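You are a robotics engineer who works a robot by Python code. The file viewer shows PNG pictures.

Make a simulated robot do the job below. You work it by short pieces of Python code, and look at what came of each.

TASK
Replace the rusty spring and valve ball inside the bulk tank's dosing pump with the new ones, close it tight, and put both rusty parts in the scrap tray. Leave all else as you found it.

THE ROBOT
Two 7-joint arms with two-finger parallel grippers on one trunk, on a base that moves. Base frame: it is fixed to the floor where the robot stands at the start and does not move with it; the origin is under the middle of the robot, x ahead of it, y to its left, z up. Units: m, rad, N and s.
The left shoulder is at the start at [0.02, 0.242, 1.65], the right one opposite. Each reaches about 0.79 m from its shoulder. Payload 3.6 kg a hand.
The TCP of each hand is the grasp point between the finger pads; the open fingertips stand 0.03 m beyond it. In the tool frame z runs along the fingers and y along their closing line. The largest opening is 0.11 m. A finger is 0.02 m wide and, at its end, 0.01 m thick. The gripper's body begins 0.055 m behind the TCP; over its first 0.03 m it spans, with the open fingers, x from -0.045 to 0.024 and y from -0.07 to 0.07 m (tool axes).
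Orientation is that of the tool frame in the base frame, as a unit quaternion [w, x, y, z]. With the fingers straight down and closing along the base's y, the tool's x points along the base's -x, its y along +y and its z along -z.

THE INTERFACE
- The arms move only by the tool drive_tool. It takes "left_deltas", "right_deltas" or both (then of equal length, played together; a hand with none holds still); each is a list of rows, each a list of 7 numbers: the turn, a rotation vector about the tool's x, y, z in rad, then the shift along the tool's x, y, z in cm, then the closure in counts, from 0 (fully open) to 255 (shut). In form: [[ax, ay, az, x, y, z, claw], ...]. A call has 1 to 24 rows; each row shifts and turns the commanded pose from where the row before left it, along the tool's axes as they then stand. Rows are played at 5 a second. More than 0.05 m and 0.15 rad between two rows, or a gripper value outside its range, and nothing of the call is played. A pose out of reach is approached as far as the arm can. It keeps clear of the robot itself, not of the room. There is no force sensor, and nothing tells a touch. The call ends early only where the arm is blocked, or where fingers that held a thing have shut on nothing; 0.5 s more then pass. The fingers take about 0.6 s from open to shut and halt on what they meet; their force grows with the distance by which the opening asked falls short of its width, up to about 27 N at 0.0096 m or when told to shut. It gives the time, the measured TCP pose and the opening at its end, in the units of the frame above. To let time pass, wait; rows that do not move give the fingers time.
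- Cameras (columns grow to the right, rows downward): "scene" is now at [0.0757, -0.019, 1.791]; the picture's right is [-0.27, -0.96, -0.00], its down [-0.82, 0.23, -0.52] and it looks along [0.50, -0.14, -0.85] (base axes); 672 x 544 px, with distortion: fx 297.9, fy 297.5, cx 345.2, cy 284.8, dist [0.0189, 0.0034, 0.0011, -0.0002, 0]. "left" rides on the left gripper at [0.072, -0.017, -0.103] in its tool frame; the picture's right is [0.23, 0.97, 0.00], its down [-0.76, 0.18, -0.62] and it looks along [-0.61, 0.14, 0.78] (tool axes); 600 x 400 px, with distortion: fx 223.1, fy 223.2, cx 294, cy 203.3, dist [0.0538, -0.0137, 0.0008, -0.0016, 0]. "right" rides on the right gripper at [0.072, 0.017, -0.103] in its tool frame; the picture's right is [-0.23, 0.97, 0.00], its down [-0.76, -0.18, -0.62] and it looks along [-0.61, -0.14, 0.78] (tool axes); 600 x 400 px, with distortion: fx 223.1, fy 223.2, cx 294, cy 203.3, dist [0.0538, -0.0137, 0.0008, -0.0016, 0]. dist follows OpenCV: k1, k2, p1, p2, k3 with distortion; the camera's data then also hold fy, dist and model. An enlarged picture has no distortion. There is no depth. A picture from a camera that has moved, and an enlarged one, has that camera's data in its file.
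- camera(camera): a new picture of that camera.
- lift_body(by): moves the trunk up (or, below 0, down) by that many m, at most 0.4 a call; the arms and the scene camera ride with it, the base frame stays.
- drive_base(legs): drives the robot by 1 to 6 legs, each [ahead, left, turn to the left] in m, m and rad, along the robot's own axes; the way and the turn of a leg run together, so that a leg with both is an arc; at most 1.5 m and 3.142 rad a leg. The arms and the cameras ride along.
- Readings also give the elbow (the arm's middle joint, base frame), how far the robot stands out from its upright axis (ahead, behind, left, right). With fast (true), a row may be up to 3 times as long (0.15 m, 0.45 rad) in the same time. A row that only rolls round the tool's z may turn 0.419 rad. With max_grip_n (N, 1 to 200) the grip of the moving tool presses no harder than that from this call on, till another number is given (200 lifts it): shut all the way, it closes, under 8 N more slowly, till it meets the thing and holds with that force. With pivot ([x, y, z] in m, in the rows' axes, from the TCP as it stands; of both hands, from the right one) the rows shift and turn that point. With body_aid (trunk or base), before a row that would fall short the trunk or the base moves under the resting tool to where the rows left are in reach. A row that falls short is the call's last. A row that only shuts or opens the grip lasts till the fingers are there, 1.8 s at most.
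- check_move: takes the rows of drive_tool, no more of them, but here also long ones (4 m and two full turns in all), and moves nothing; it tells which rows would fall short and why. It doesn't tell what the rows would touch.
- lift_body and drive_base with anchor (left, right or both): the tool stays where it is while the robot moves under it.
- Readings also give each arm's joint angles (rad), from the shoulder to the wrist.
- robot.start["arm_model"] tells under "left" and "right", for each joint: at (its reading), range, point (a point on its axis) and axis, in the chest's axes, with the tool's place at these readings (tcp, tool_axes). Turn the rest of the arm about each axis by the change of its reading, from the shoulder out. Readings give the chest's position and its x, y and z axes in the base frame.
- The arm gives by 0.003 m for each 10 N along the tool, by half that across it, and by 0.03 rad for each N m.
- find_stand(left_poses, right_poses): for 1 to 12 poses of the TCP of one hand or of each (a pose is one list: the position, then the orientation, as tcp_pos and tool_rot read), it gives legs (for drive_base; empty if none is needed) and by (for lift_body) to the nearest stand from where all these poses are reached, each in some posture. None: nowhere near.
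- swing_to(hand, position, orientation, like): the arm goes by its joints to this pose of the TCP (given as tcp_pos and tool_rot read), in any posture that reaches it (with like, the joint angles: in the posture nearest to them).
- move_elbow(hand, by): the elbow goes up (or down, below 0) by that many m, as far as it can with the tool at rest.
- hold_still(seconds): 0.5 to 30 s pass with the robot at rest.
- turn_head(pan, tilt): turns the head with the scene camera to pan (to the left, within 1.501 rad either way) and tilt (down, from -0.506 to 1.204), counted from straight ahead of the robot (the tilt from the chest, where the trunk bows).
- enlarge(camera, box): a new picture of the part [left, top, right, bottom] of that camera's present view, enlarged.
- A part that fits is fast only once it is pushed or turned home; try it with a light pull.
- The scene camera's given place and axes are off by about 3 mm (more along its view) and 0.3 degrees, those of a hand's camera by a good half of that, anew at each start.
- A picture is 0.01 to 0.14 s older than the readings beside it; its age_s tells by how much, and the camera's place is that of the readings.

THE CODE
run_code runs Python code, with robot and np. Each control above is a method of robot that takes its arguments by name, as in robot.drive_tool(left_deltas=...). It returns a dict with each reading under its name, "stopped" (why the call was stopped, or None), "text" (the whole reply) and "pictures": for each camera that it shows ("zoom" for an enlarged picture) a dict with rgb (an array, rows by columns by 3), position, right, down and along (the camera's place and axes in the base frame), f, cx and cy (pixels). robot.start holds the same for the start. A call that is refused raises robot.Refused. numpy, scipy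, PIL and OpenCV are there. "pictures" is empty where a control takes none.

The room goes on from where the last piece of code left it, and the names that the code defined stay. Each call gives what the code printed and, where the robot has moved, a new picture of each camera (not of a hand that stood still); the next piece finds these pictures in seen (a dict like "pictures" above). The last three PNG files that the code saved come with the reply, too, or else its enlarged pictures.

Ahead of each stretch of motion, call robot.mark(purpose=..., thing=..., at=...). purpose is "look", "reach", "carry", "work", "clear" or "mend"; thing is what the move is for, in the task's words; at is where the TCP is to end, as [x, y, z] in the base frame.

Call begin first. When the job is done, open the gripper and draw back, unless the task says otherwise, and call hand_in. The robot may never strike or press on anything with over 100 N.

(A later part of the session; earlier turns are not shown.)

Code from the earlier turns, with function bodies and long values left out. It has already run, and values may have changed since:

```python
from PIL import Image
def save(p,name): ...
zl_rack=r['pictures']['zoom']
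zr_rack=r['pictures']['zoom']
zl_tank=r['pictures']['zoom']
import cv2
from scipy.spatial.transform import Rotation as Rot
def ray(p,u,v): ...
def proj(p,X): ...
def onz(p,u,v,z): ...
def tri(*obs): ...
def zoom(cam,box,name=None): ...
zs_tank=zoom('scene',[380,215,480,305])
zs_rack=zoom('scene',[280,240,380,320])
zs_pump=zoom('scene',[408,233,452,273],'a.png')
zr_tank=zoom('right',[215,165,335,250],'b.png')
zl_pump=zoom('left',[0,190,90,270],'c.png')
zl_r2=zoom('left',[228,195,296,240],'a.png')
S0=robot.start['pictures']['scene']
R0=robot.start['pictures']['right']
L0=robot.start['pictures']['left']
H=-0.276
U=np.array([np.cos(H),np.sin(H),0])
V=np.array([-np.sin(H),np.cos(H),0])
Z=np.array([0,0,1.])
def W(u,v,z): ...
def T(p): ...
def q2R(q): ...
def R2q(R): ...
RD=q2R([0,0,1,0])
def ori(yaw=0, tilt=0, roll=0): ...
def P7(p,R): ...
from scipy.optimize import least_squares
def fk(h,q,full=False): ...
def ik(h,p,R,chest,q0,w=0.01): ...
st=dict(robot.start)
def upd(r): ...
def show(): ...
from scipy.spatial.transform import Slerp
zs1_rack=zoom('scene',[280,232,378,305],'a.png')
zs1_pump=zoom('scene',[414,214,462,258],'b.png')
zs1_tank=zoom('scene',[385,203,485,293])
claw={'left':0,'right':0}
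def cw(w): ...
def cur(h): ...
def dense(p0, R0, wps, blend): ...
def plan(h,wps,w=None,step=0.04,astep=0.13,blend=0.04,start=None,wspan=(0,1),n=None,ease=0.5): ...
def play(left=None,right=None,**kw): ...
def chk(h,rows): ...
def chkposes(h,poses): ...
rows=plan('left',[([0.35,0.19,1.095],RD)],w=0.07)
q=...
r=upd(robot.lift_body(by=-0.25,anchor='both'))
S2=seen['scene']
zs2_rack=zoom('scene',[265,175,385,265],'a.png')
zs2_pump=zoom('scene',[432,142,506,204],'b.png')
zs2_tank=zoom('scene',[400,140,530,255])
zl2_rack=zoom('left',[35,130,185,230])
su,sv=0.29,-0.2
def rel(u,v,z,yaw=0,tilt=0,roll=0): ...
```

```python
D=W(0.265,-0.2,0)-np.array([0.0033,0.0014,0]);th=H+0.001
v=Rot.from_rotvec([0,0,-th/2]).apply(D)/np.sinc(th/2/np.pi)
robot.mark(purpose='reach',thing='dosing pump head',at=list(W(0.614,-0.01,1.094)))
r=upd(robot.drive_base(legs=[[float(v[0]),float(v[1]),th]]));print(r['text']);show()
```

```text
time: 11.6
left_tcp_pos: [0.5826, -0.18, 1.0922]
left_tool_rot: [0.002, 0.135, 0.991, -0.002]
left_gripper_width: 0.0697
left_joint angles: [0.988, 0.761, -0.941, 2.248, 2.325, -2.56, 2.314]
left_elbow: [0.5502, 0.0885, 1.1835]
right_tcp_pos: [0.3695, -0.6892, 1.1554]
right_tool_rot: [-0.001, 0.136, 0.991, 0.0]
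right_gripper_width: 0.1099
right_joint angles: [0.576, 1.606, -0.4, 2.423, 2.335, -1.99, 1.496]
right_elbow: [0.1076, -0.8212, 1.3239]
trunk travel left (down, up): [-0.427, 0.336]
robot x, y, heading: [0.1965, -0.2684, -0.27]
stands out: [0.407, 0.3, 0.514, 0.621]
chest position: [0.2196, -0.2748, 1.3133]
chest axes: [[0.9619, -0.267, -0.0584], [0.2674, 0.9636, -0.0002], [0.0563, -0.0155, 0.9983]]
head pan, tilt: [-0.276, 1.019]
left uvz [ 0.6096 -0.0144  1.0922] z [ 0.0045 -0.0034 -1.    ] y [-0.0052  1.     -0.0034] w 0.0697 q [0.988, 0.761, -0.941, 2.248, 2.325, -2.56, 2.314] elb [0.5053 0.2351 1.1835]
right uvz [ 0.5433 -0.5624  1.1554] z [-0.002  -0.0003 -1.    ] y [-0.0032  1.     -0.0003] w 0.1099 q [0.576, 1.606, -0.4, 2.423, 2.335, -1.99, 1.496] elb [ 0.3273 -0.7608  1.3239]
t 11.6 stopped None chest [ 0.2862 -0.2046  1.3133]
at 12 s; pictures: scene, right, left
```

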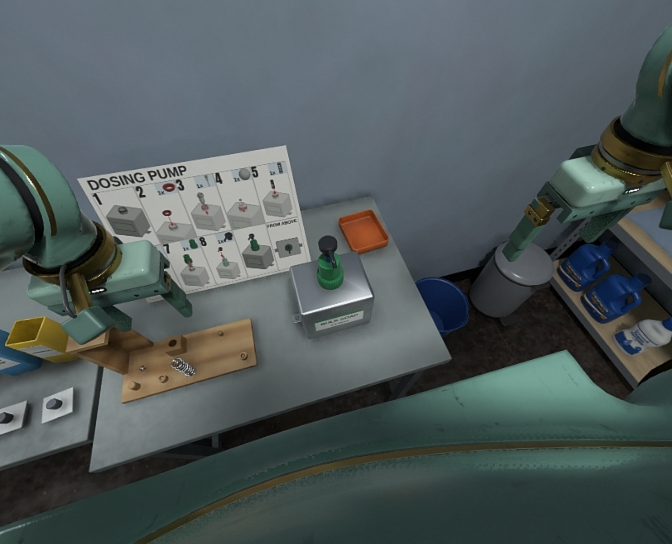

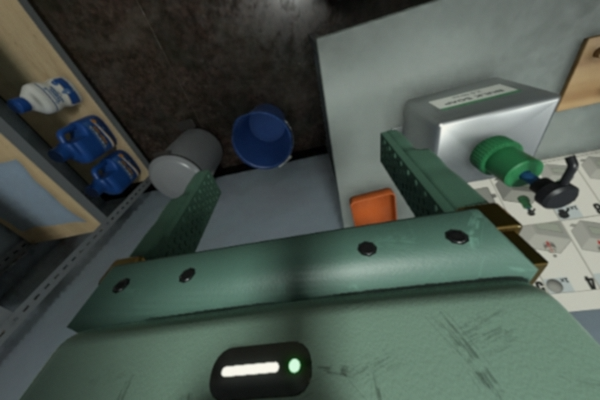

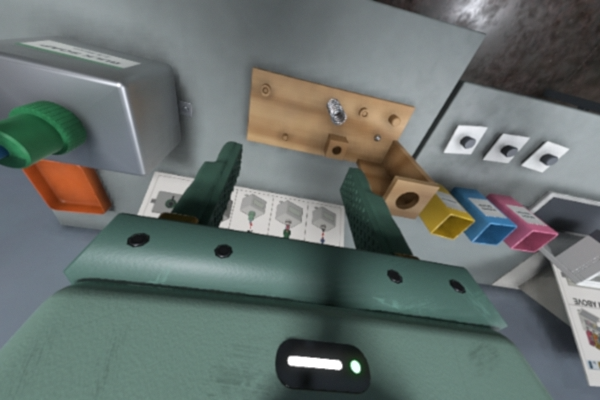

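```python
S3,R3,L3=seen['scene'],seen['right'],seen['left']
zs3_pump=zoom('scene',[290,230,368,294],'a.png'); zr3_pump=zoom('right',[462,128,588,212],'b.png'); zl3_pump=zoom('left',[0,90,120,170],'c.png')
zs3_tank=zoom('scene',[262,200,440,344]);zr3_tank=zoom('right',[385,70,600,213]);zl3_tank=zoom('left',[0,30,270,215])
for p in(zs3_pump,zr3_pump,zl3_pump): print({k:v for k,v in p.items() if k!='rgb'},p['rgb'].shape)
```

```text
{'position': array([ 0.2912, -0.3144,  1.4541]), 'right': array([-0.5196, -0.8544,  0.0003]), 'down': array([-0.7283,  0.4427, -0.523 ]), 'along': array([ 0.4468, -0.272 , -0.8523]), 'f': 2527.1, 'cx': 473.1, 'cy': 465.5, 'age_s': 0.046} (544, 672, 3)
{'position': array([ 0.3033, -0.6527,  1.257 ]), 'right': array([0.4799, 0.8773, 0.0001]), 'down': array([ 0.6869, -0.3757,  0.6221]), 'along': array([ 0.5458, -0.2985, -0.7829]), 'f': 1079.0, 'cx': -777.0, 'cy': 355.0, 'age_s': 0.038} (396, 600, 3)
{'position': array([ 0.5076, -0.1757,  1.1964]), 'right': array([ 0.0446,  0.999 , -0.004 ]), 'down': array([ 0.7796, -0.0323,  0.6256]), 'along': array([ 0.6248, -0.031 , -0.7802]), 'f': 1136.7, 'cx': 1435.8, 'cy': 557.7, 'age_s': 0.033} (396, 600, 3)
at 12 s; pictures: a.png, b.png, c.png
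```

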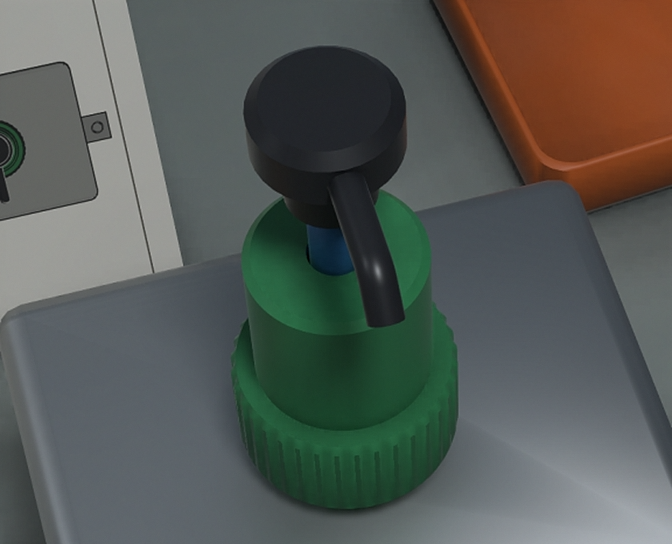

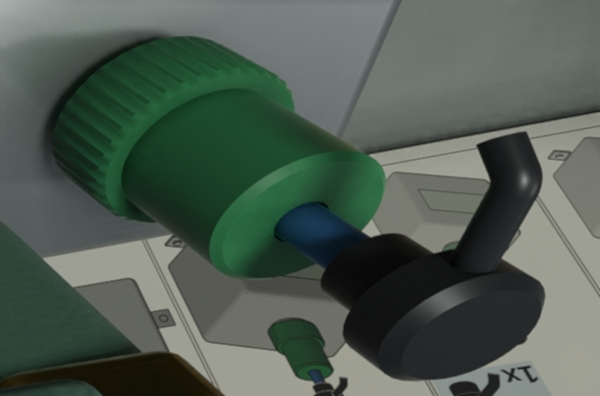

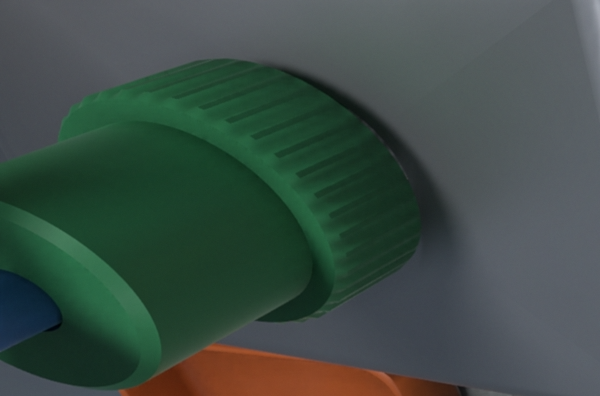

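```python
zs3_rack=zoom('scene',[115,295,263,415],'a.png'); zl3_rack=zoom('left',[240,58,423,180],'b.png'); save(zs3_tank,'c.png')
```

```text
at 12 s; pictures: a.png, b.png, c.png
```

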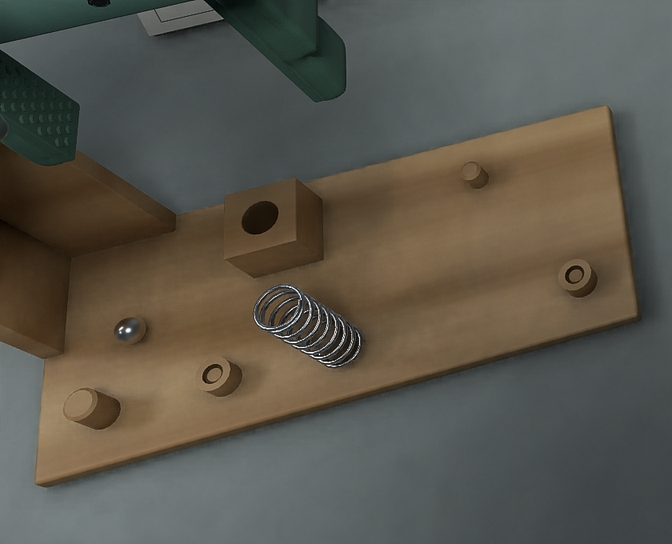

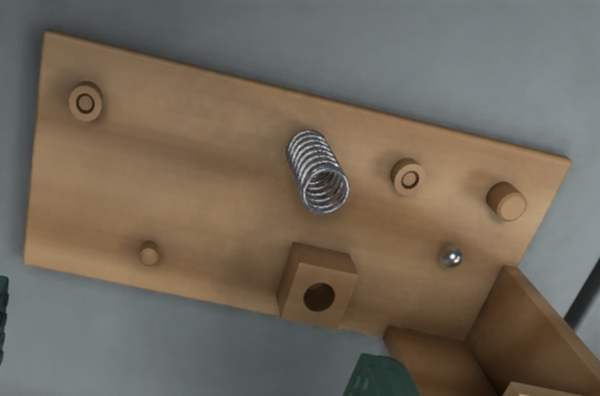

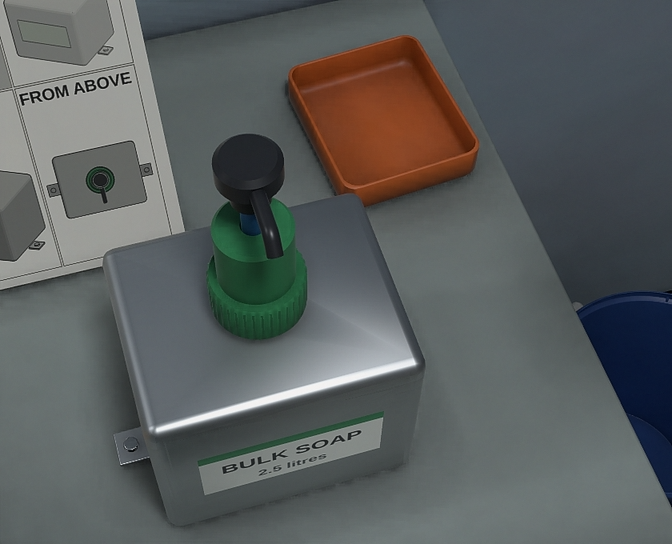

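```python
VW={}
def reg(cam,pose,pre,*ps):
    for p in ps: p['cam']=cam;p['pose']=cam+str(pose);p['pre']=pre
reg('scene',0,1,zs_rack,zs_tank,zs_pump,S0);reg('scene',1,1,zs1_rack,zs1_pump,zs1_tank);reg('scene',2,1,zs2_rack,zs2_pump,zs2_tank);reg('scene',3,0,zs3_rack,zs3_pump,zs3_tank,S3)
reg('left',0,1,zl_rack,zl_r2,zl_tank,zl_pump);reg('left',2,1,zl2_rack);reg('left',3,0,zl3_rack,zl3_pump,zl3_tank,L3)
reg('right',0,1,zr_rack,zr_tank);reg('right',3,0,zr3_pump,zr3_tank,R3)
OBS=dict(
 ball=[(zs_rack,177,333),(zs1_rack,163,335),(zs2_rack,169,368),(zs3_rack,127,331),(zl_r2,365,292),(zl3_rack,452,258)],
 bigpeg=[(zs_rack,148,377),(zs1_rack,131,381),(zs2_rack,134,406),(zs3_rack,80,405),(zl_r2,443,262),(zl3_rack,512,207)],
 peg=[(zs_rack,465,272),(zs1_rack,478,270),(zs2_rack,495,305),(zs3_rack,471,172),(zl_rack,163,230),(zr_rack,249,271),(zl3_rack,149,257)],
 cupR=[(zs_rack,548,377),(zs1_rack,568,381),(zs2_rack,590,411),(zs3_rack,574,275),(zl_rack,119,122),(zr_rack,194,158),(zl3_rack,85,103)],
 cupL=[(zs1_rack,238,386),(zs2_rack,247,416),(zs3_rack,212,374),(zl_r2,289,184),(zl3_rack,410,180)],
 hole=[(zs_rack,300,266),(zs1_rack,297,261),(zs2_rack,308,291),(zs3_rack,260,217),(zl3_rack,319,297)],
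 spring=[(zs1_rack,341,328),(zs2_rack,353,341),(zs3_rack,278,307),(zl3_rack,325,190),(zl_r2,88,244)],
 head=[(zs_pump,385,100),(zs1_pump,372,103),(zs2_pump,413,75),(zs3_pump,325,99),(zr3_pump,468,334)],
 ctop=[(zs_pump,337,238),(zs1_pump,321,250),(zs2_pump,346,254),(zs3_pump,336,253),(zr3_pump,303,222),(zl_pump,152,222)],
 spout=[(zs_pump,410,298),(zs1_pump,398,296),(zs2_pump,445,249),(zs3_pump,387,321),(zr3_pump,502,139)])
CAL={c:np.zeros(6) for c in('scene','left','right')};PN={};BO=np.zeros(3)
def fix(p,cal=None,pn=None,bo=None):
    cal=(cal or CAL)[p['cam']]+(PN if pn is None else pn).get(p.get('pose'),np.zeros(6));bo=BO if bo is None else bo
    Rm=np.stack([p['right'],p['down'],p['along']],1);pos=np.array(p['position'])+Rm@cal[:3];Rm=Rm@cv2.Rodrigues(cal[3:])[0]
    if p.get('pre'):
        B=cv2.Rodrigues(np.array([0,0,bo[2]]))[0];pos=B@pos+[bo[0],bo[1],0];Rm=B@Rm
    q=dict(p);q.update(position=pos,right=Rm[:,0],down=Rm[:,1],along=Rm[:,2]);return q
EXTRA=[]
def BA(verbose=True):
    global CAL,PN,BO,PT
    names=list(OBS);poses=sorted({o[0]['pose'] for v in OBS.values() for o in v});cams=list(CAL)
    def unpack(x):
        cal={c:x[6*i:6*i+6] for i,c in enumerate(cams)};k=18
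        pn={c:x[k+6*i:k+6*i+6] for i,c in enumerate(poses)};k+=6*len(poses)
        return cal,pn,x[k:k+3],dict(zip(names,x[k+3:].reshape(-1,3)))
    def f(x):
        cal,pn,bo,pt=unpack(x);r=[]
        for n in names:
            for p,u,v in OBS[n]: r+=list((proj(fix(p,cal,pn,bo),pt[n])[0]-[u,v])/1.5)
        for c in cams: r+=list(cal[c]/(np.array([.002,.002,.004,.004,.004,.004])*(1 if c=='scene' else .6)))
        for c in poses: r+=list(pn[c]/np.array([.0003]*3+[.0007]*3))
        r+=list(bo/[.002,.002,.002])
        for e in EXTRA: r+=list(e(cal,pn,pt))
        return np.array(r)
    x0=np.r_[np.zeros(21+6*len(poses)),np.concatenate([tri(*OBS[n])[0] for n in names])]
    s=least_squares(f,x0,x_scale=.001,loss='soft_l1',f_scale=2);CAL,PN,BO,PT=unpack(s.x)
    sd=unpack(np.sqrt(np.diag(np.linalg.inv(s.jac.T@s.jac))))
    if verbose:
        print('cost',s.cost,'n',len(s.fun)-len(s.x),'BO',BO)
        for c in cams: print(c,CAL[c],'+-',sd[0][c])
        for n in names: print(n,T(PT[n]),'+-',sd[3][n],[round(float(np.linalg.norm(proj(fix(p),PT[n])[0]-[u,v])),1) for p,u,v in OBS[n]])
BA();print(PN)
```

```text
cost 13.216432782082187 n 84 BO [-0.0004  0.0002 -0.0008]
scene [-0.0015  0.0026 -0.0001 -0.0024 -0.0009 -0.0001] +- [0.0014 0.0014 0.0019 0.0016 0.0015 0.0019]
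left [-0.0001  0.0001 -0.0011  0.0003 -0.0004 -0.0007] +- [0.001  0.001  0.0018 0.0018 0.0019 0.0019]
right [-0.0003  0.0006  0.0013 -0.0008 -0.0004  0.0008] +- [0.0011 0.001  0.0019 0.0019 0.002  0.0023]
ball [0.6615 0.1549 0.7979] +- [0.0019 0.0014 0.0025] [0.4, 0.9, 0.8, 0.6, 0.9, 1.3]
bigpeg [0.6257 0.1671 0.81  ] +- [0.0018 0.0014 0.0024] [0.4, 1.1, 1.1, 1.1, 0.6, 0.1]
peg [ 0.699  -0.0114  0.8027] +- [0.0019 0.0012 0.0025] [1.1, 0.5, 0.5, 1.2, 0.6, 0.4, 0.6]
cupR [ 0.6299 -0.0576  0.8017] +- [0.0017 0.0012 0.0024] [0.3, 0.4, 0.6, 0.8, 1.6, 0.2, 0.4]
cupL [0.6275 0.1129 0.8006] +- [0.0018 0.0014 0.0024] [0.9, 0.5, 0.6, 1.0, 0.3]
hole [0.693  0.0838 0.8197] +- [0.002  0.0013 0.0026] [0.0, 0.4, 0.1, 0.3, 0.6]
spring [0.6277 0.0572 0.8562] +- [0.0017 0.0013 0.0023] [0.5, 0.1, 1.2, 0.4, 0.6]
head [ 0.6993 -0.2806  1.0432] +- [0.0015 0.0012 0.0017] [1.0, 0.7, 1.7, 4.7, 1.0]
ctop [ 0.698  -0.2813  0.9913] +- [0.0015 0.0012 0.0017] [0.7, 0.6, 1.0, 1.3, 0.5, 0.3]
spout [ 0.6512 -0.2823  1.0289] +- [0.0014 0.0012 0.0017] [0.5, 0.5, 0.5, 1.4, 0.4]
{'left0': array([-0.    , -0.    , -0.    ,  0.    , -0.0001, -0.    ]), 'left3': array([-0.,  0.,  0., -0.,  0., -0.]), 'right0': array([ 0.    ,  0.    , -0.    , -0.0001,  0.0001,  0.    ]), 'right3': array([-0.    ,  0.    ,  0.    , -0.    , -0.0001,  0.    ]), 'scene0': array([-0.    ,  0.    , -0.    , -0.0001, -0.    , -0.    ]), 'scene1': array([ 0.    ,  0.    ,  0.0001, -0.    ,  0.0001,  0.0002]), 'scene2': array([-0.    , -0.    , -0.0001,  0.0001, -0.0001, -0.0001]), 'scene3': array([-0.    ,  0.    ,  0.    , -0.0001, -0.0001, -0.0001])}
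at 12 s; pictures: none, as the robot has not moved
```

```python
def tool2w(h,pts):
    p,R=cur(h);return p+R.apply(np.atleast_2d(pts))
def zat(cam,X,half,name=None,base=None):
    base=base or robot.camera(camera=cam)['pictures'][cam]
    c=proj(base,X)[0];Hh,Ww=base['rgb'].shape[:2];hv=half*Hh/Ww
    cx=np.clip(c[0],half,Ww-half);cy=np.clip(c[1],hv,Hh-hv)
    p=zoom(cam,[cx-half,cy-hv,cx+half,cy+hv],name);p['cam']=cam;p['pose']=cam+str(POSE);p['pre']=0;return p
def draw(p,pts=(),circles=(),raw=False):
    im=np.ascontiguousarray(np.asarray(p['rgb']).astype(np.uint8)).copy();q=p if raw else fix(p)
    for X in pts:
        u,v=proj(q,X)[0];cv2.drawMarker(im,(int(round(u)),int(round(v))),(255,0,0),cv2.MARKER_CROSS,7,1)
    for c in circles:
        a=np.linspace(0,2*np.pi,48,endpoint=False);e1,e2=(U,V) if len(c)<3 else (c[2][:,0],c[2][:,1])
        for u,v in proj(q,c[0]+c[1]*(np.outer(np.cos(a),e1)+np.outer(np.sin(a),e2))):
            if abs(u)<5000 and abs(v)<5000: cv2.circle(im,(int(round(u*16)),int(round(v*16))),12,(255,255,0),-1,cv2.LINE_AA,4)
    return im
def out(im,name,g=1.0):
    if isinstance(im,list):
        hh=max(i.shape[0] for i in im);im=np.hstack([np.pad(i,((0,hh-i.shape[0]),(0,0),(0,0))) for i in im])
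    Image.fromarray((255*(im/255.)**g).astype(np.uint8)).save(name)
POSE=3;FT={}
def tips(h,s): 
    w=st[h+'_gripper_width'];return tool2w(h,[[x,s*w/2,z] for x in(-.01,0,.01) for z in(.03,.015,0)])
for h,nm in(('left','a.png'),('right','b.png')):
    ims=[]
    for s in(-1,1):
        FT[h,s]=zat(h,tips(h,s)[4],45);ims.append(draw(FT[h,s],tips(h,s),raw=True))
    out(ims,nm,0.6)
ims=[]
for h,s in(('left',-1),('right',1)):
    FT['s',h]=zat('scene',tips(h,s)[4],35);ims.append(draw(FT['s',h],tips(h,s)))
out(ims,'c.png',0.6)
```

```text
at 12 s; pictures: a.png, b.png, c.png
```

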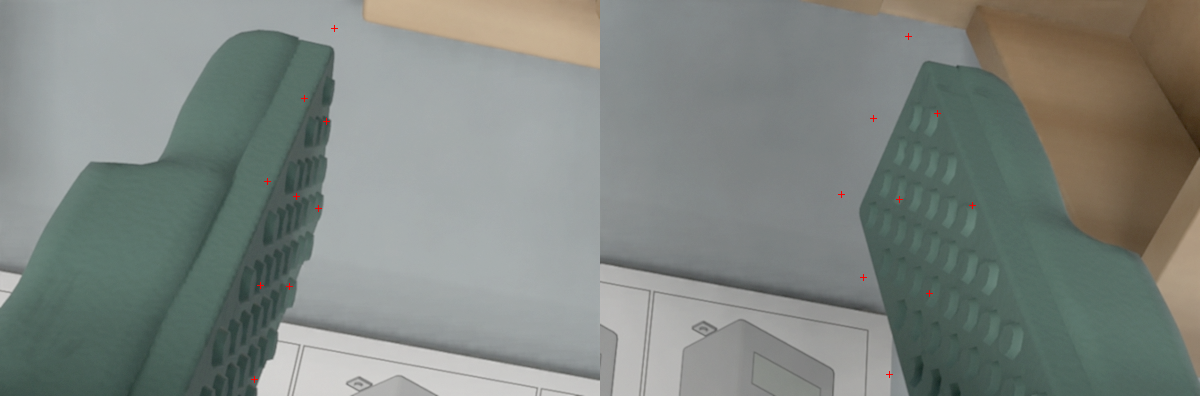

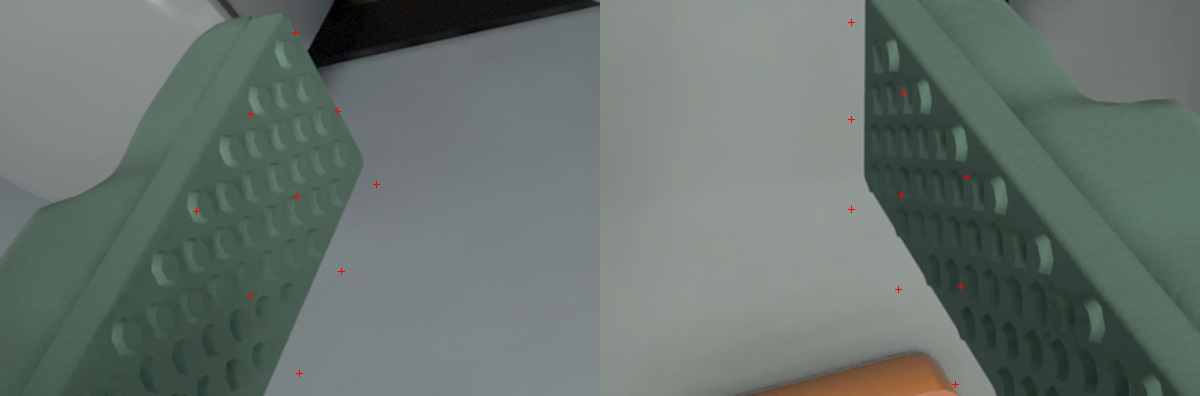

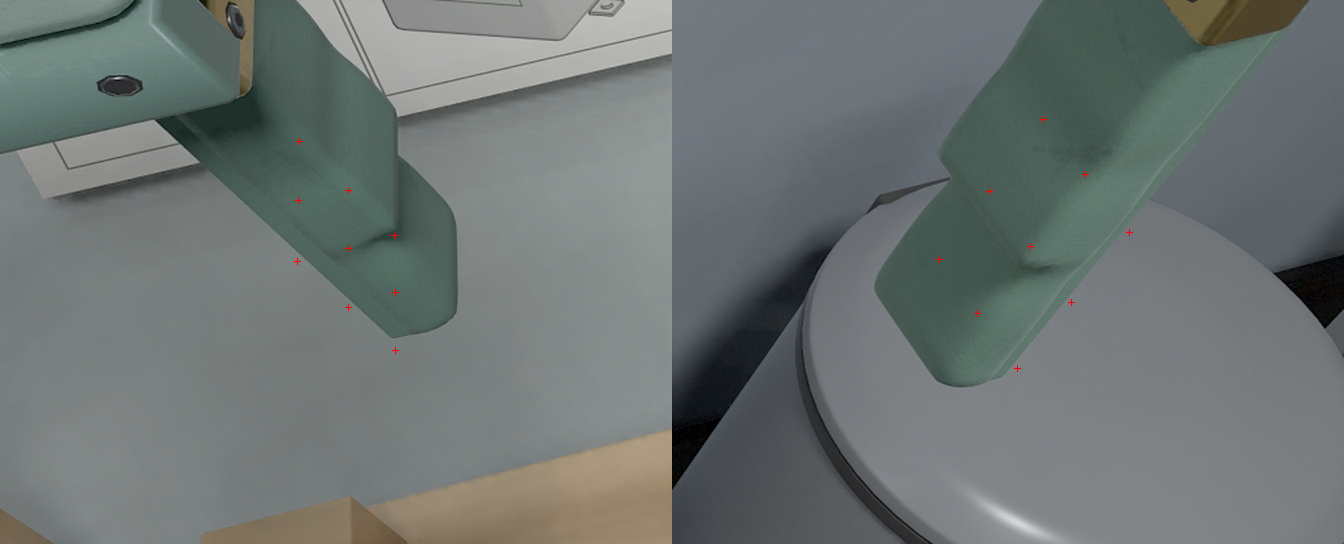

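```python
FT['right',2]=zat('right',tips('right',1)[3],45)
FOBS=[]
def addf(p,h,s,x,u,v,sig=2): FOBS.append((p,cur(h),st[h+'_gripper_width'],s,x,u,v,sig))
addf(FT['left',-1],'left',-1,1,335,46);addf(FT['left',1],'left',1,1,325,60);addf(FT['left',1],'left',1,-1,258,210)
addf(FT['right',-1],'right',-1,1,285,11);addf(FT['right',-1],'right',-1,-1,365,162);addf(FT['right',1],'right',1,-1,264,178)
addf(FT['s','left'],'left',-1,1,393,339,3);addf(FT['s','right'],'right',1,1,329,378,6)
def fext(cal,pn,pt):
    a,d,zt=pt['fg'];r=[(a-.009)/.002,(d-.001)/.001,(zt-.03)/.0007]
    for p,(P,R),w,s,x,u,v,sig in FOBS: r+=list((proj(fix(p,cal,pn),P+R.apply([x*a,s*(w/2+d),zt]))[0]-[u,v])/sig)
    return r
EXTRA[:]=[fext];OBS['fg']=[]
_tri=tri
def tri(*o): return _tri(*o) if o else (np.array([.009,.001,.03]),[])
OBS['head'][3]=(zs3_pump,325,97)
BA();print(PT['fg'])
AX=T((PT['head']+PT['ctop'])/2)[:2]
def ax(z): return W(AX[0],AX[1],z)
cs=[(ax(1.0432),.014),(ax(1.0402),.017),(ax(1.0272),.017),(ax(1.012),.010),(ax(.9913),.0195),(ax(.9893),.0215),(ax(.941),.0215),(ax(.941),.0275),(ax(.912),.0275)]
out([draw(zs3_pump,circles=cs),draw(zr3_pump,circles=cs)],'a.png',.7);out([draw(zs2_pump,circles=cs),draw(zl3_pump,circles=cs)],'b.png',.7)
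out(draw(FT['right',2],tool2w('right',[[PT['fg'][0],.055+PT['fg'][1],PT['fg'][2]]])),'c.png',.6)
```

```text
cost 23.331476661861196 n 100 BO [-0.0016 -0.0005 -0.0004]
scene [-0.0005  0.0025  0.0001 -0.0026 -0.0007 -0.0039] +- [0.0009 0.001  0.0009 0.0014 0.0013 0.0015]
left [-0.0007 -0.0014 -0.0012  0.0001 -0.0009 -0.0043] +- [0.0004 0.0006 0.0009 0.0016 0.0015 0.0017]
right [ 0.0004  0.0024  0.0005  0.0009 -0.0024 -0.0023] +- [0.0005 0.0006 0.0008 0.0018 0.0018 0.0014]
ball [0.6597 0.153  0.7978] +- [0.0013 0.0007 0.002 ] [0.4, 0.9, 0.7, 0.7, 1.1, 1.4]
bigpeg [0.624  0.1651 0.8097] +- [0.0011 0.0007 0.0019] [0.6, 1.2, 1.3, 1.2, 0.7, 0.6]
peg [ 0.6975 -0.013   0.8033] +- [0.0013 0.0005 0.002 ] [1.2, 0.4, 0.5, 1.4, 0.6, 0.4, 0.7]
cupR [ 0.6287 -0.0593  0.8023] +- [0.001  0.0005 0.0018] [0.3, 0.5, 0.8, 0.6, 1.6, 0.3, 0.1]
cupL [0.6259 0.1109 0.8006] +- [0.0011 0.0006 0.002 ] [1.0, 0.6, 0.5, 0.9, 0.1]
hole [0.6914 0.0821 0.8198] +- [0.0014 0.0006 0.0022] [0.2, 0.5, 0.3, 0.4, 0.8]
spring [0.6262 0.0554 0.8563] +- [0.001  0.0005 0.0017] [0.4, 0.2, 1.1, 0.4, 0.7]
head [ 0.6987 -0.2813  1.0443] +- [0.0008 0.0005 0.0011] [1.1, 0.6, 1.8, 4.9, 0.9]
ctop [ 0.6973 -0.2821  0.9924] +- [0.0007 0.0005 0.0011] [1.0, 0.9, 0.9, 1.8, 1.0, 0.5]
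spout [ 0.6506 -0.2832  1.0301] +- [0.0007 0.0004 0.001 ] [0.8, 0.7, 0.7, 1.6, 1.4]
fg [0.009  0.0038 0.03  ] +- [0.0001 0.0002 0.0006] []
[0.0097 0.0012 0.03  ]
at 12 s; pictures: a.png, b.png, c.png
```

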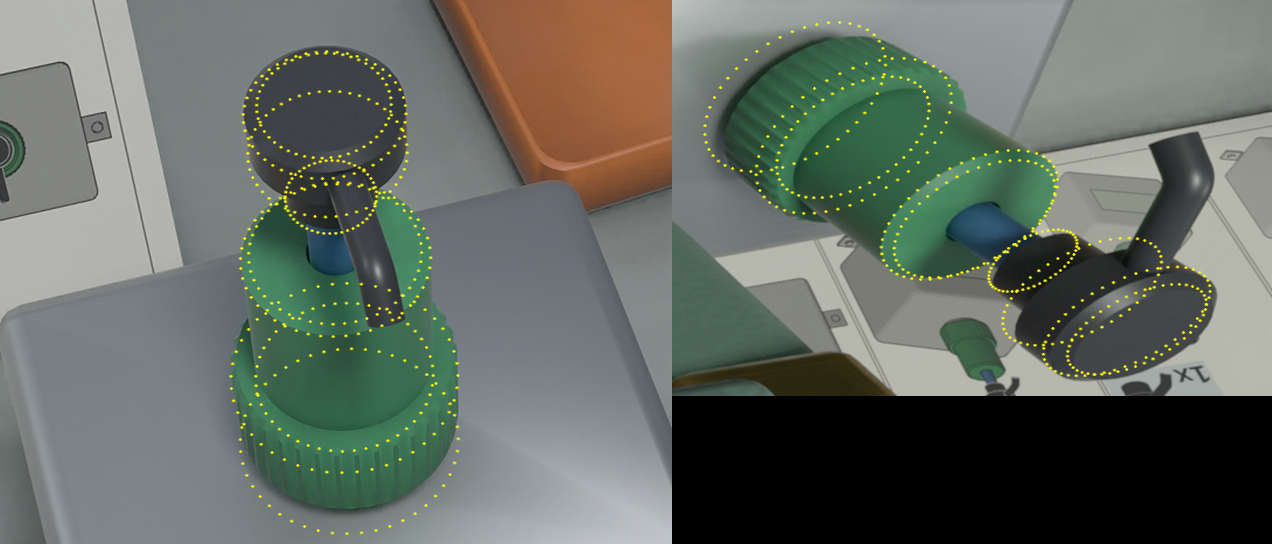

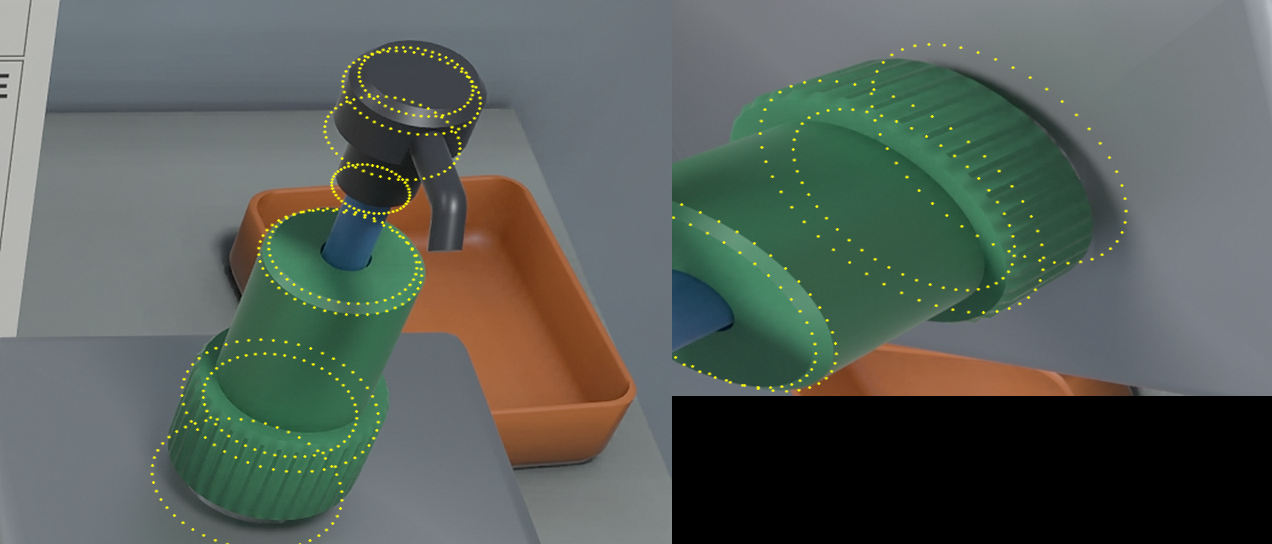

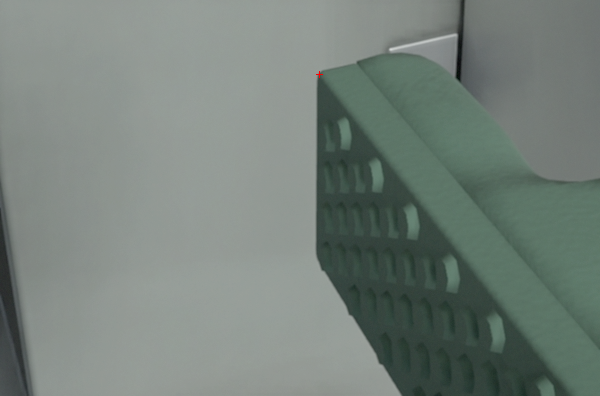

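```python
addf(FT['right',2],'right',1,1,318,73)
robot.mark(purpose='reach',thing='dosing pump head',at=list(W(.6985,-.2815,1.052)))
rows=plan('left',[(W(.6985,-.2815,1.087),ori())],w=0.055)
play(left=rows);show();POSE=4
zl4=zat('left',W(.69,-.2815,1.03),75,base=None)
zs4=zat('scene',W(.69,-.2815,1.03),40)
zr4=zat('right',W(.69,-.2815,1.03),60)
hx=T(PT['head'])
cs=[(PT['head'],.014),(PT['head']-.003*Z,.017),(PT['ctop']-.002*Z,.0215)]
out([draw(zl4,[PT['spout']],circles=cs),draw(zr4,circles=cs)],'a.png',.6);out(draw(zs4,circles=cs),'b.png',.6)
```

```text
!! None ["left joints allow a turn about the tool's z of: [5.411, -1.571]"]
left uvz [ 0.6984 -0.281   1.0886] z [-0.005   0.0074 -1.    ] y [0.005  1.     0.0074] w 0.0539 q [1.251, -0.106, -1.182, 1.318, 1.976, -2.375, 2.159] elb [ 0.5888 -0.0195  1.212 ]
right uvz [ 0.5432 -0.5624  1.1553] z [-0.002  -0.0003 -1.    ] y [-0.0052  1.     -0.0003] w 0.1099 q [0.574, 1.606, -0.401, 2.423, 2.334, -1.99, 1.496] elb [ 0.3294 -0.7597  1.3279]
t 14.0 stopped None chest [ 0.2859 -0.2046  1.3137]
at 14 s; pictures: scene, left, a.png, b.png
```

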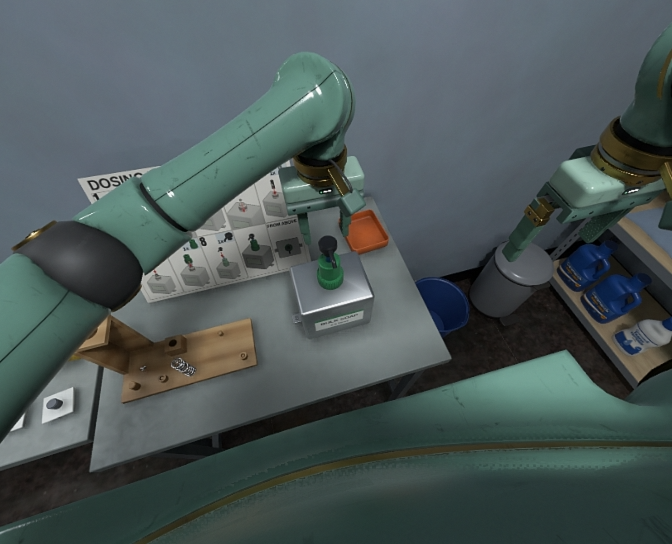

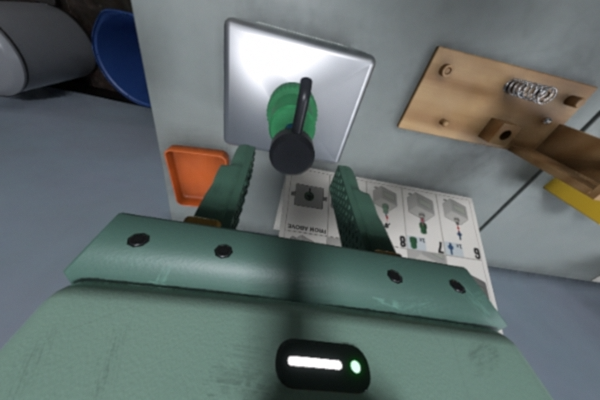

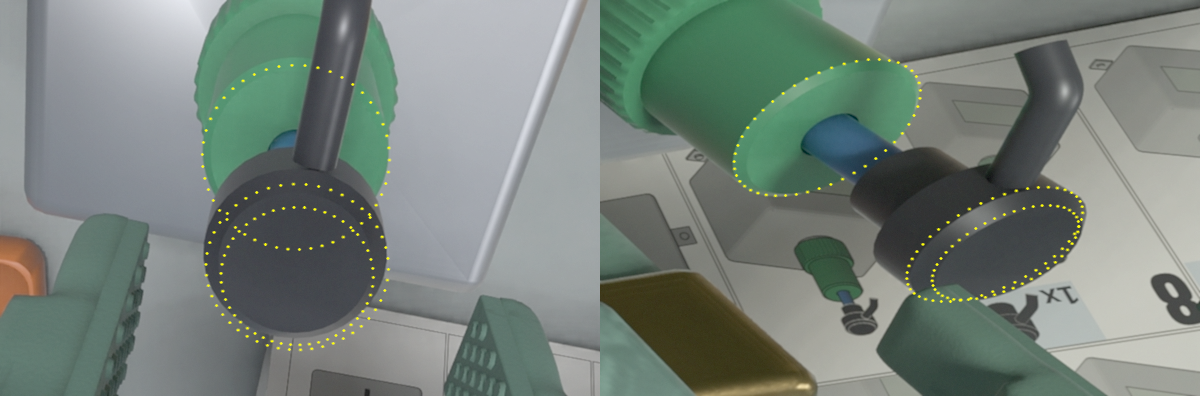

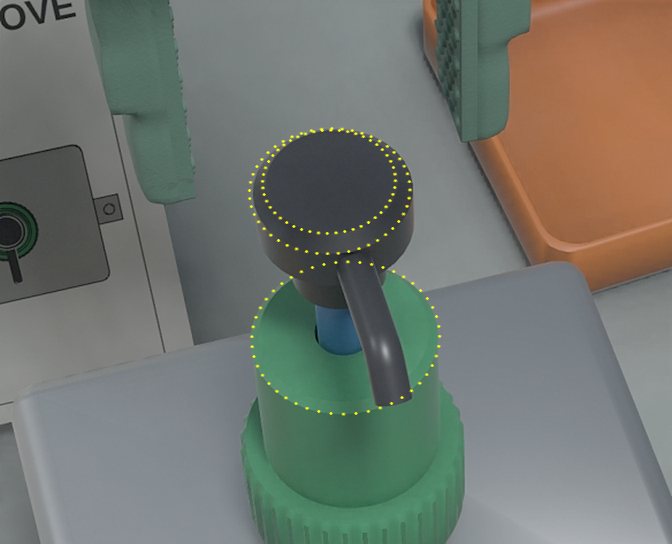

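```python
zl4_rack=zat('left',W(.66,.045,.81),90)
zl4h=zat('left',PT['head'],40);zs4h=zat('scene',PT['head'],22);zr4h=zat('right',PT['head'],40)
out(draw(zl4_rack,[PT[k] for k in('ball','bigpeg','peg','cupR','cupL','hole','spring')]),'a.png',.8)
out([draw(zl4h),draw(zr4h)],'b.png',.5);out(draw(zs4h),'c.png',.5)
```

```text
at 14 s; pictures: a.png, b.png, c.png
```

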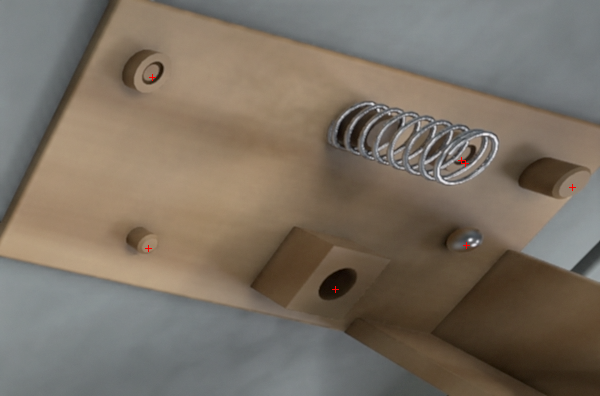

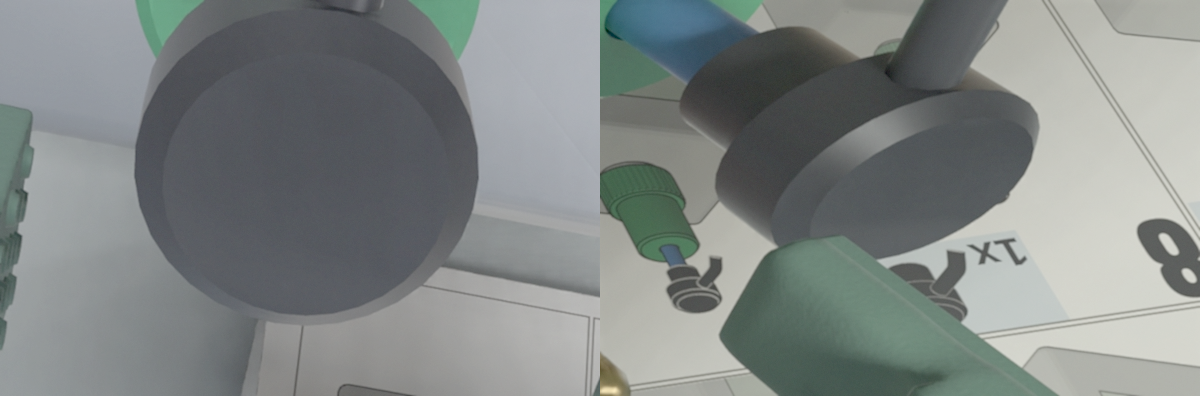

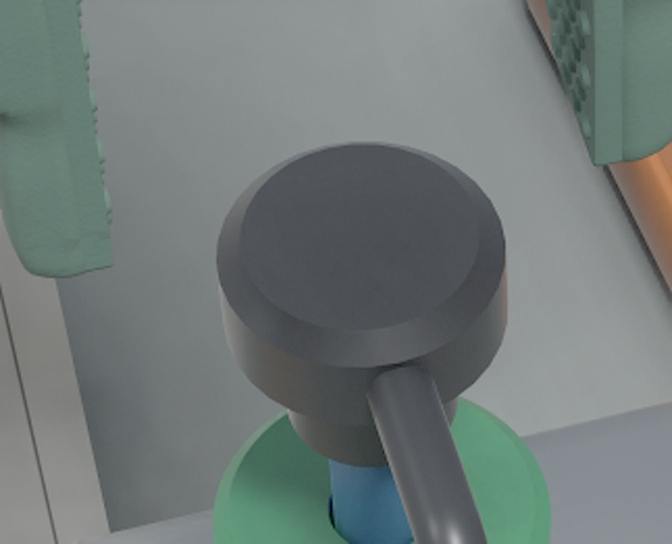

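```python
def cfit(p,pts,z):
    X=np.array([onz(fix(p),u,v,z) for u,v in pts])[:,:2]
    s=np.linalg.lstsq(np.c_[2*X,np.ones(len(X))],(X**2).sum(1),rcond=None)[0]
    return np.array([s[0],s[1],z]),np.sqrt(s[2]+s[0]**2+s[1]**2)
def cc(p,pts,z):
    c,r=cfit(p,pts,z);print('circle',T(c),round(r,4));return (p,*proj(fix(p),c)[0])
OBS['head']=[(zs_pump,385,100),(zs1_pump,372,103),(zs2_pump,413,75),(zs3_pump,325,99),(zr3_pump,467,335),
  cc(zl4h,[(305,53),(305,315),(162,185),(449,185)],1.043),cc(zs4h,[(360,145),(358,329),(241,238),(479,234)],1.043)]
for k,uv in dict(ball=(469,239),bigpeg=(573,182),peg=(148,243),cupR=(153,72),hole=(338,284),spring=(467,157)).items(): OBS[k].append((zl4_rack,*uv))
addf(zs4h,'left',-1,1,593,165,3);addf(zs4h,'left',1,1,112,267,3);addf(zl4,'left',-1,1,149,223);addf(zl4,'left',1,1,481,295)
BA();print(PT['fg']);print({k:v for k,v in PN.items() if np.abs(v).max()>.0003})
```

```text
circle [ 0.6969 -0.2821  1.043 ] 0.0141
circle [ 0.6995 -0.2823  1.043 ] 0.0139
cost 35.22661769591843 n 126 BO [-0.0015  0.0003 -0.0007]
scene [ 0.      0.0031 -0.0005 -0.0024 -0.0004 -0.002 ] +- [0.0008 0.0009 0.0009 0.0014 0.0013 0.0013]
left [-0.0009 -0.0008 -0.0011  0.0009 -0.0021 -0.002 ] +- [0.0003 0.0006 0.0008 0.0016 0.0012 0.0012]
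right [ 0.0008  0.0025  0.0008  0.0015 -0.0043 -0.0039] +- [0.0004 0.0006 0.0007 0.0017 0.0015 0.0013]
ball [0.6594 0.1525 0.7982] +- [0.0009 0.0006 0.0014] [0.2, 0.8, 0.8, 0.3, 0.9, 1.8, 0.8]
bigpeg [0.6242 0.1649 0.8093] +- [0.0009 0.0006 0.0014] [0.5, 1.2, 1.3, 1.1, 1.1, 0.1, 0.6]
peg [ 0.6975 -0.0135  0.8026] +- [0.0009 0.0004 0.0014] [1.1, 0.7, 0.7, 1.1, 0.7, 0.7, 1.2, 0.5]
cupR [ 0.6284 -0.0597  0.8018] +- [0.0007 0.0004 0.0013] [0.4, 0.7, 0.9, 0.7, 1.5, 0.1, 0.6, 0.1]
cupL [0.6258 0.1106 0.8006] +- [0.0011 0.0005 0.0017] [0.8, 0.4, 0.6, 1.0, 0.4]
hole [0.691  0.0816 0.8202] +- [0.0009 0.0005 0.0014] [0.1, 0.5, 0.1, 0.7, 0.5, 0.2]
spring [0.626  0.0551 0.8562] +- [0.0007 0.0004 0.0012] [0.4, 0.1, 1.1, 0.7, 0.7, 0.2]
head [ 0.6979 -0.2826  1.0438] +- [0.0005 0.0002 0.0009] [1.5, 1.6, 2.7, 2.5, 0.7, 0.7, 1.0]
ctop [ 0.6967 -0.283   0.9919] +- [0.0006 0.0003 0.001 ] [1.1, 1.1, 1.2, 1.8, 0.9, 0.9]
spout [ 0.6499 -0.2841  1.0296] +- [0.0005 0.0003 0.0009] [1.0, 0.9, 0.9, 2.3, 1.9]
fg [0.009  0.0037 0.0301] +- [0.0001 0.0002 0.0006] []
[0.0097 0.0011 0.0301]
{'left3': array([ 0.0002, -0.0006,  0.    ,  0.0005,  0.    , -0.0003]), 'left4': array([-0.0004,  0.0005,  0.0001, -0.0005, -0.0002,  0.0003]), 'right3': array([ 0.    ,  0.0001,  0.    ,  0.0003, -0.0003, -0.0003]), 'scene4': array([-0.    ,  0.0001,  0.    , -0.0003, -0.0001,  0.    ])}
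at 14 s; pictures: none, as the robot has not moved
```

```python
_play=play
def play(left=None,right=None,**kw):
    global POSE
    POSE+=1
    D={k:list(v) for k,v in dict(left=left,right=right).items() if v};n=max(map(len,D.values()))
    for k,v in D.items(): v+= [[0,0,0,0,0,0,v[-1][6]]]*(n-len(v))
    for i in range(0,n,24):
        r=upd(robot.drive_tool(**{k+'_deltas':v[i:i+24] for k,v in D.items()},**kw))
        for k,v in D.items(): claw[k]=v[min(i+23,n-1)][6]
        odd=[l for l in r['text'].split('\n') if l.split(':')[0] not in robot.start and 'allow a turn' not in l]
        if r['stopped'] or odd:
            print('!!',r['stopped'],odd)
            if r['stopped'] or any('reach' in o or 'short' in o for o in odd): show();raise RuntimeError('move ended early')
    return r
def grip(c): return [[0,0,0,0,0,0,float(c)]]
def show(hs=('left','right')):
    for h in([hs] if isinstance(hs,str) else hs):
        R=q2R(st[h+'_tool_rot'])
        print(h,'uvz',T(np.array(st[h+'_tcp_pos'])),'z',T(R.as_matrix()[:,2]),'y',T(R.as_matrix()[:,1]),'w',st[h+'_gripper_width'],'q',st[h+'_joint angles'],'roll',st.get(h+" joints allow a turn about the tool's z of"))
    print('t',st['time'],'stopped',st['stopped'],'chest',T(np.array(st['chest position'])))
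play(left=plan('left',[(W(.6977,-.2826,1.052),ori())],w=0.048,step=0.02)+grip(255));show('left')
G_head=cur('left')
out([draw(zat('left',W(.69,-.2815,1.03),85)),draw(zat('right',W(.69,-.2815,1.02),60))],'a.png',.6);out(draw(zat('scene',W(.69,-.2815,1.02),40)),'b.png',.6)
```

```text
left uvz [ 0.6986 -0.2823  1.0512] z [ 0.0025 -0.0037 -1.    ] y [-0.0072  1.     -0.0037] w 0.033 q [1.164, -0.113, -1.18, 1.293, 1.824, -2.295, 2.073] roll [5.236, -1.047]
t 15.8 stopped None chest [ 0.2836 -0.2047  1.3147]
at 16 s; pictures: scene, left, a.png, b.png
```

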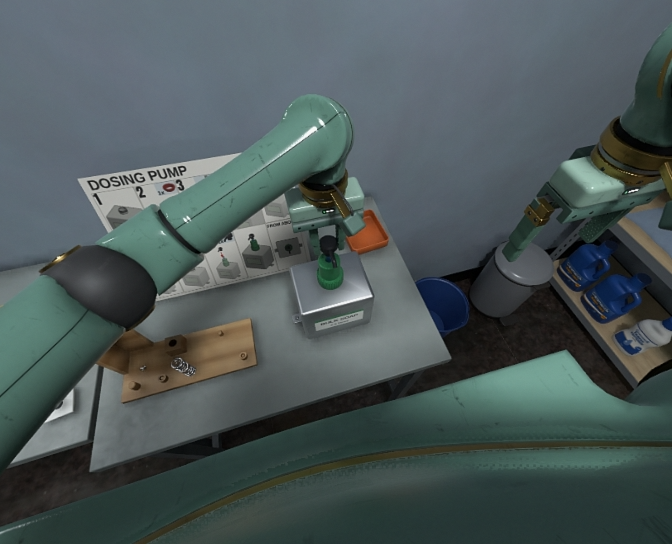

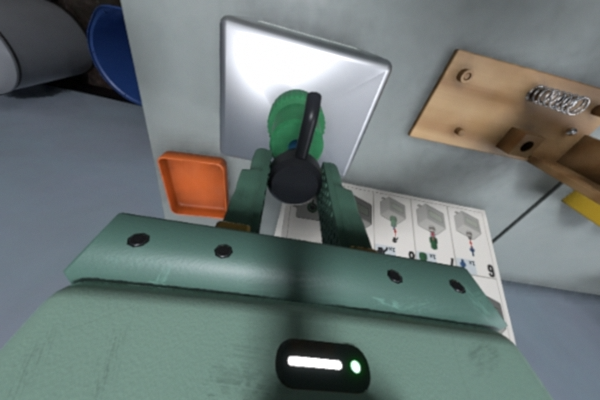

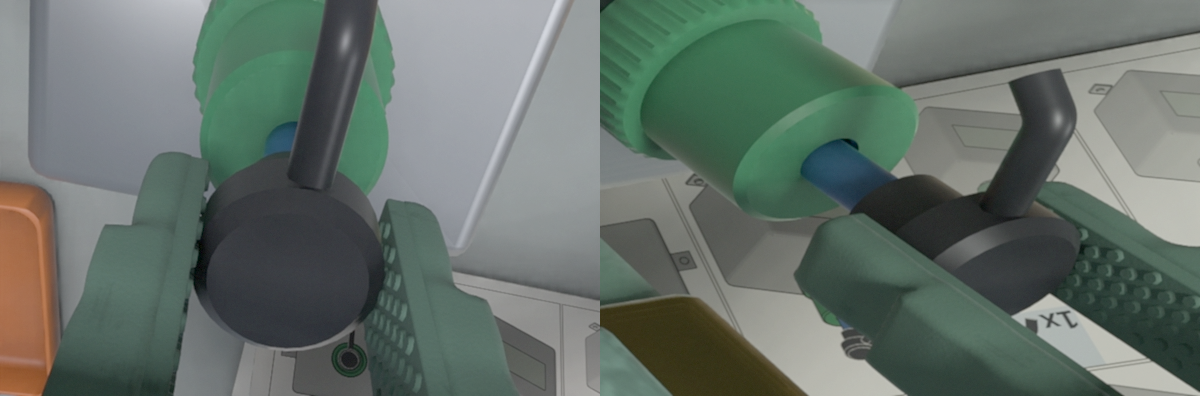

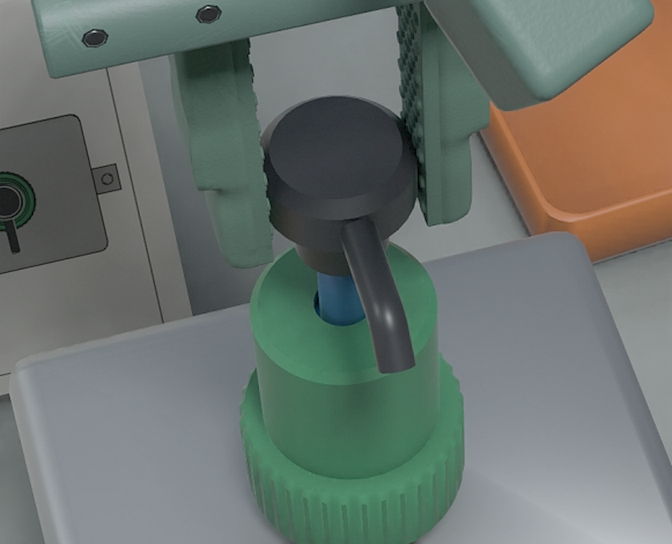

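```python
zl5h=zat('left',PT['head'],50)
robot.mark(purpose='work',thing='dosing pump head',at=list(W(.698,-.2823,1.087)))
play(left=plan('left',[(W(.6980,-.2823,1.087),ori())],step=0.008));show('left')
zl6h=zat('left',tool2w('left',[0,0,.008])[0],50)
zr6=zat('right',W(.69,-.2815,1.02),60);zs6=zat('scene',W(.69,-.2815,1.03),40)
out([draw(zl5h),draw(zl6h)],'c.png',.6);out(draw(zr6),'a.png',.6);out(draw(zs6),'b.png',.6)
```

```text
left uvz [ 0.6977 -0.2843  1.0879] z [ 0.0031 -0.0077 -1.    ] y [ 0.001   1.     -0.0077] w 0.033 q [1.237, -0.112, -1.171, 1.323, 1.95, -2.368, 2.155] roll [5.236, -1.571]
t 17.5 stopped None chest [ 0.2838 -0.2047  1.315 ]
at 17 s; pictures: scene, left, c.png, a.png, b.png
```

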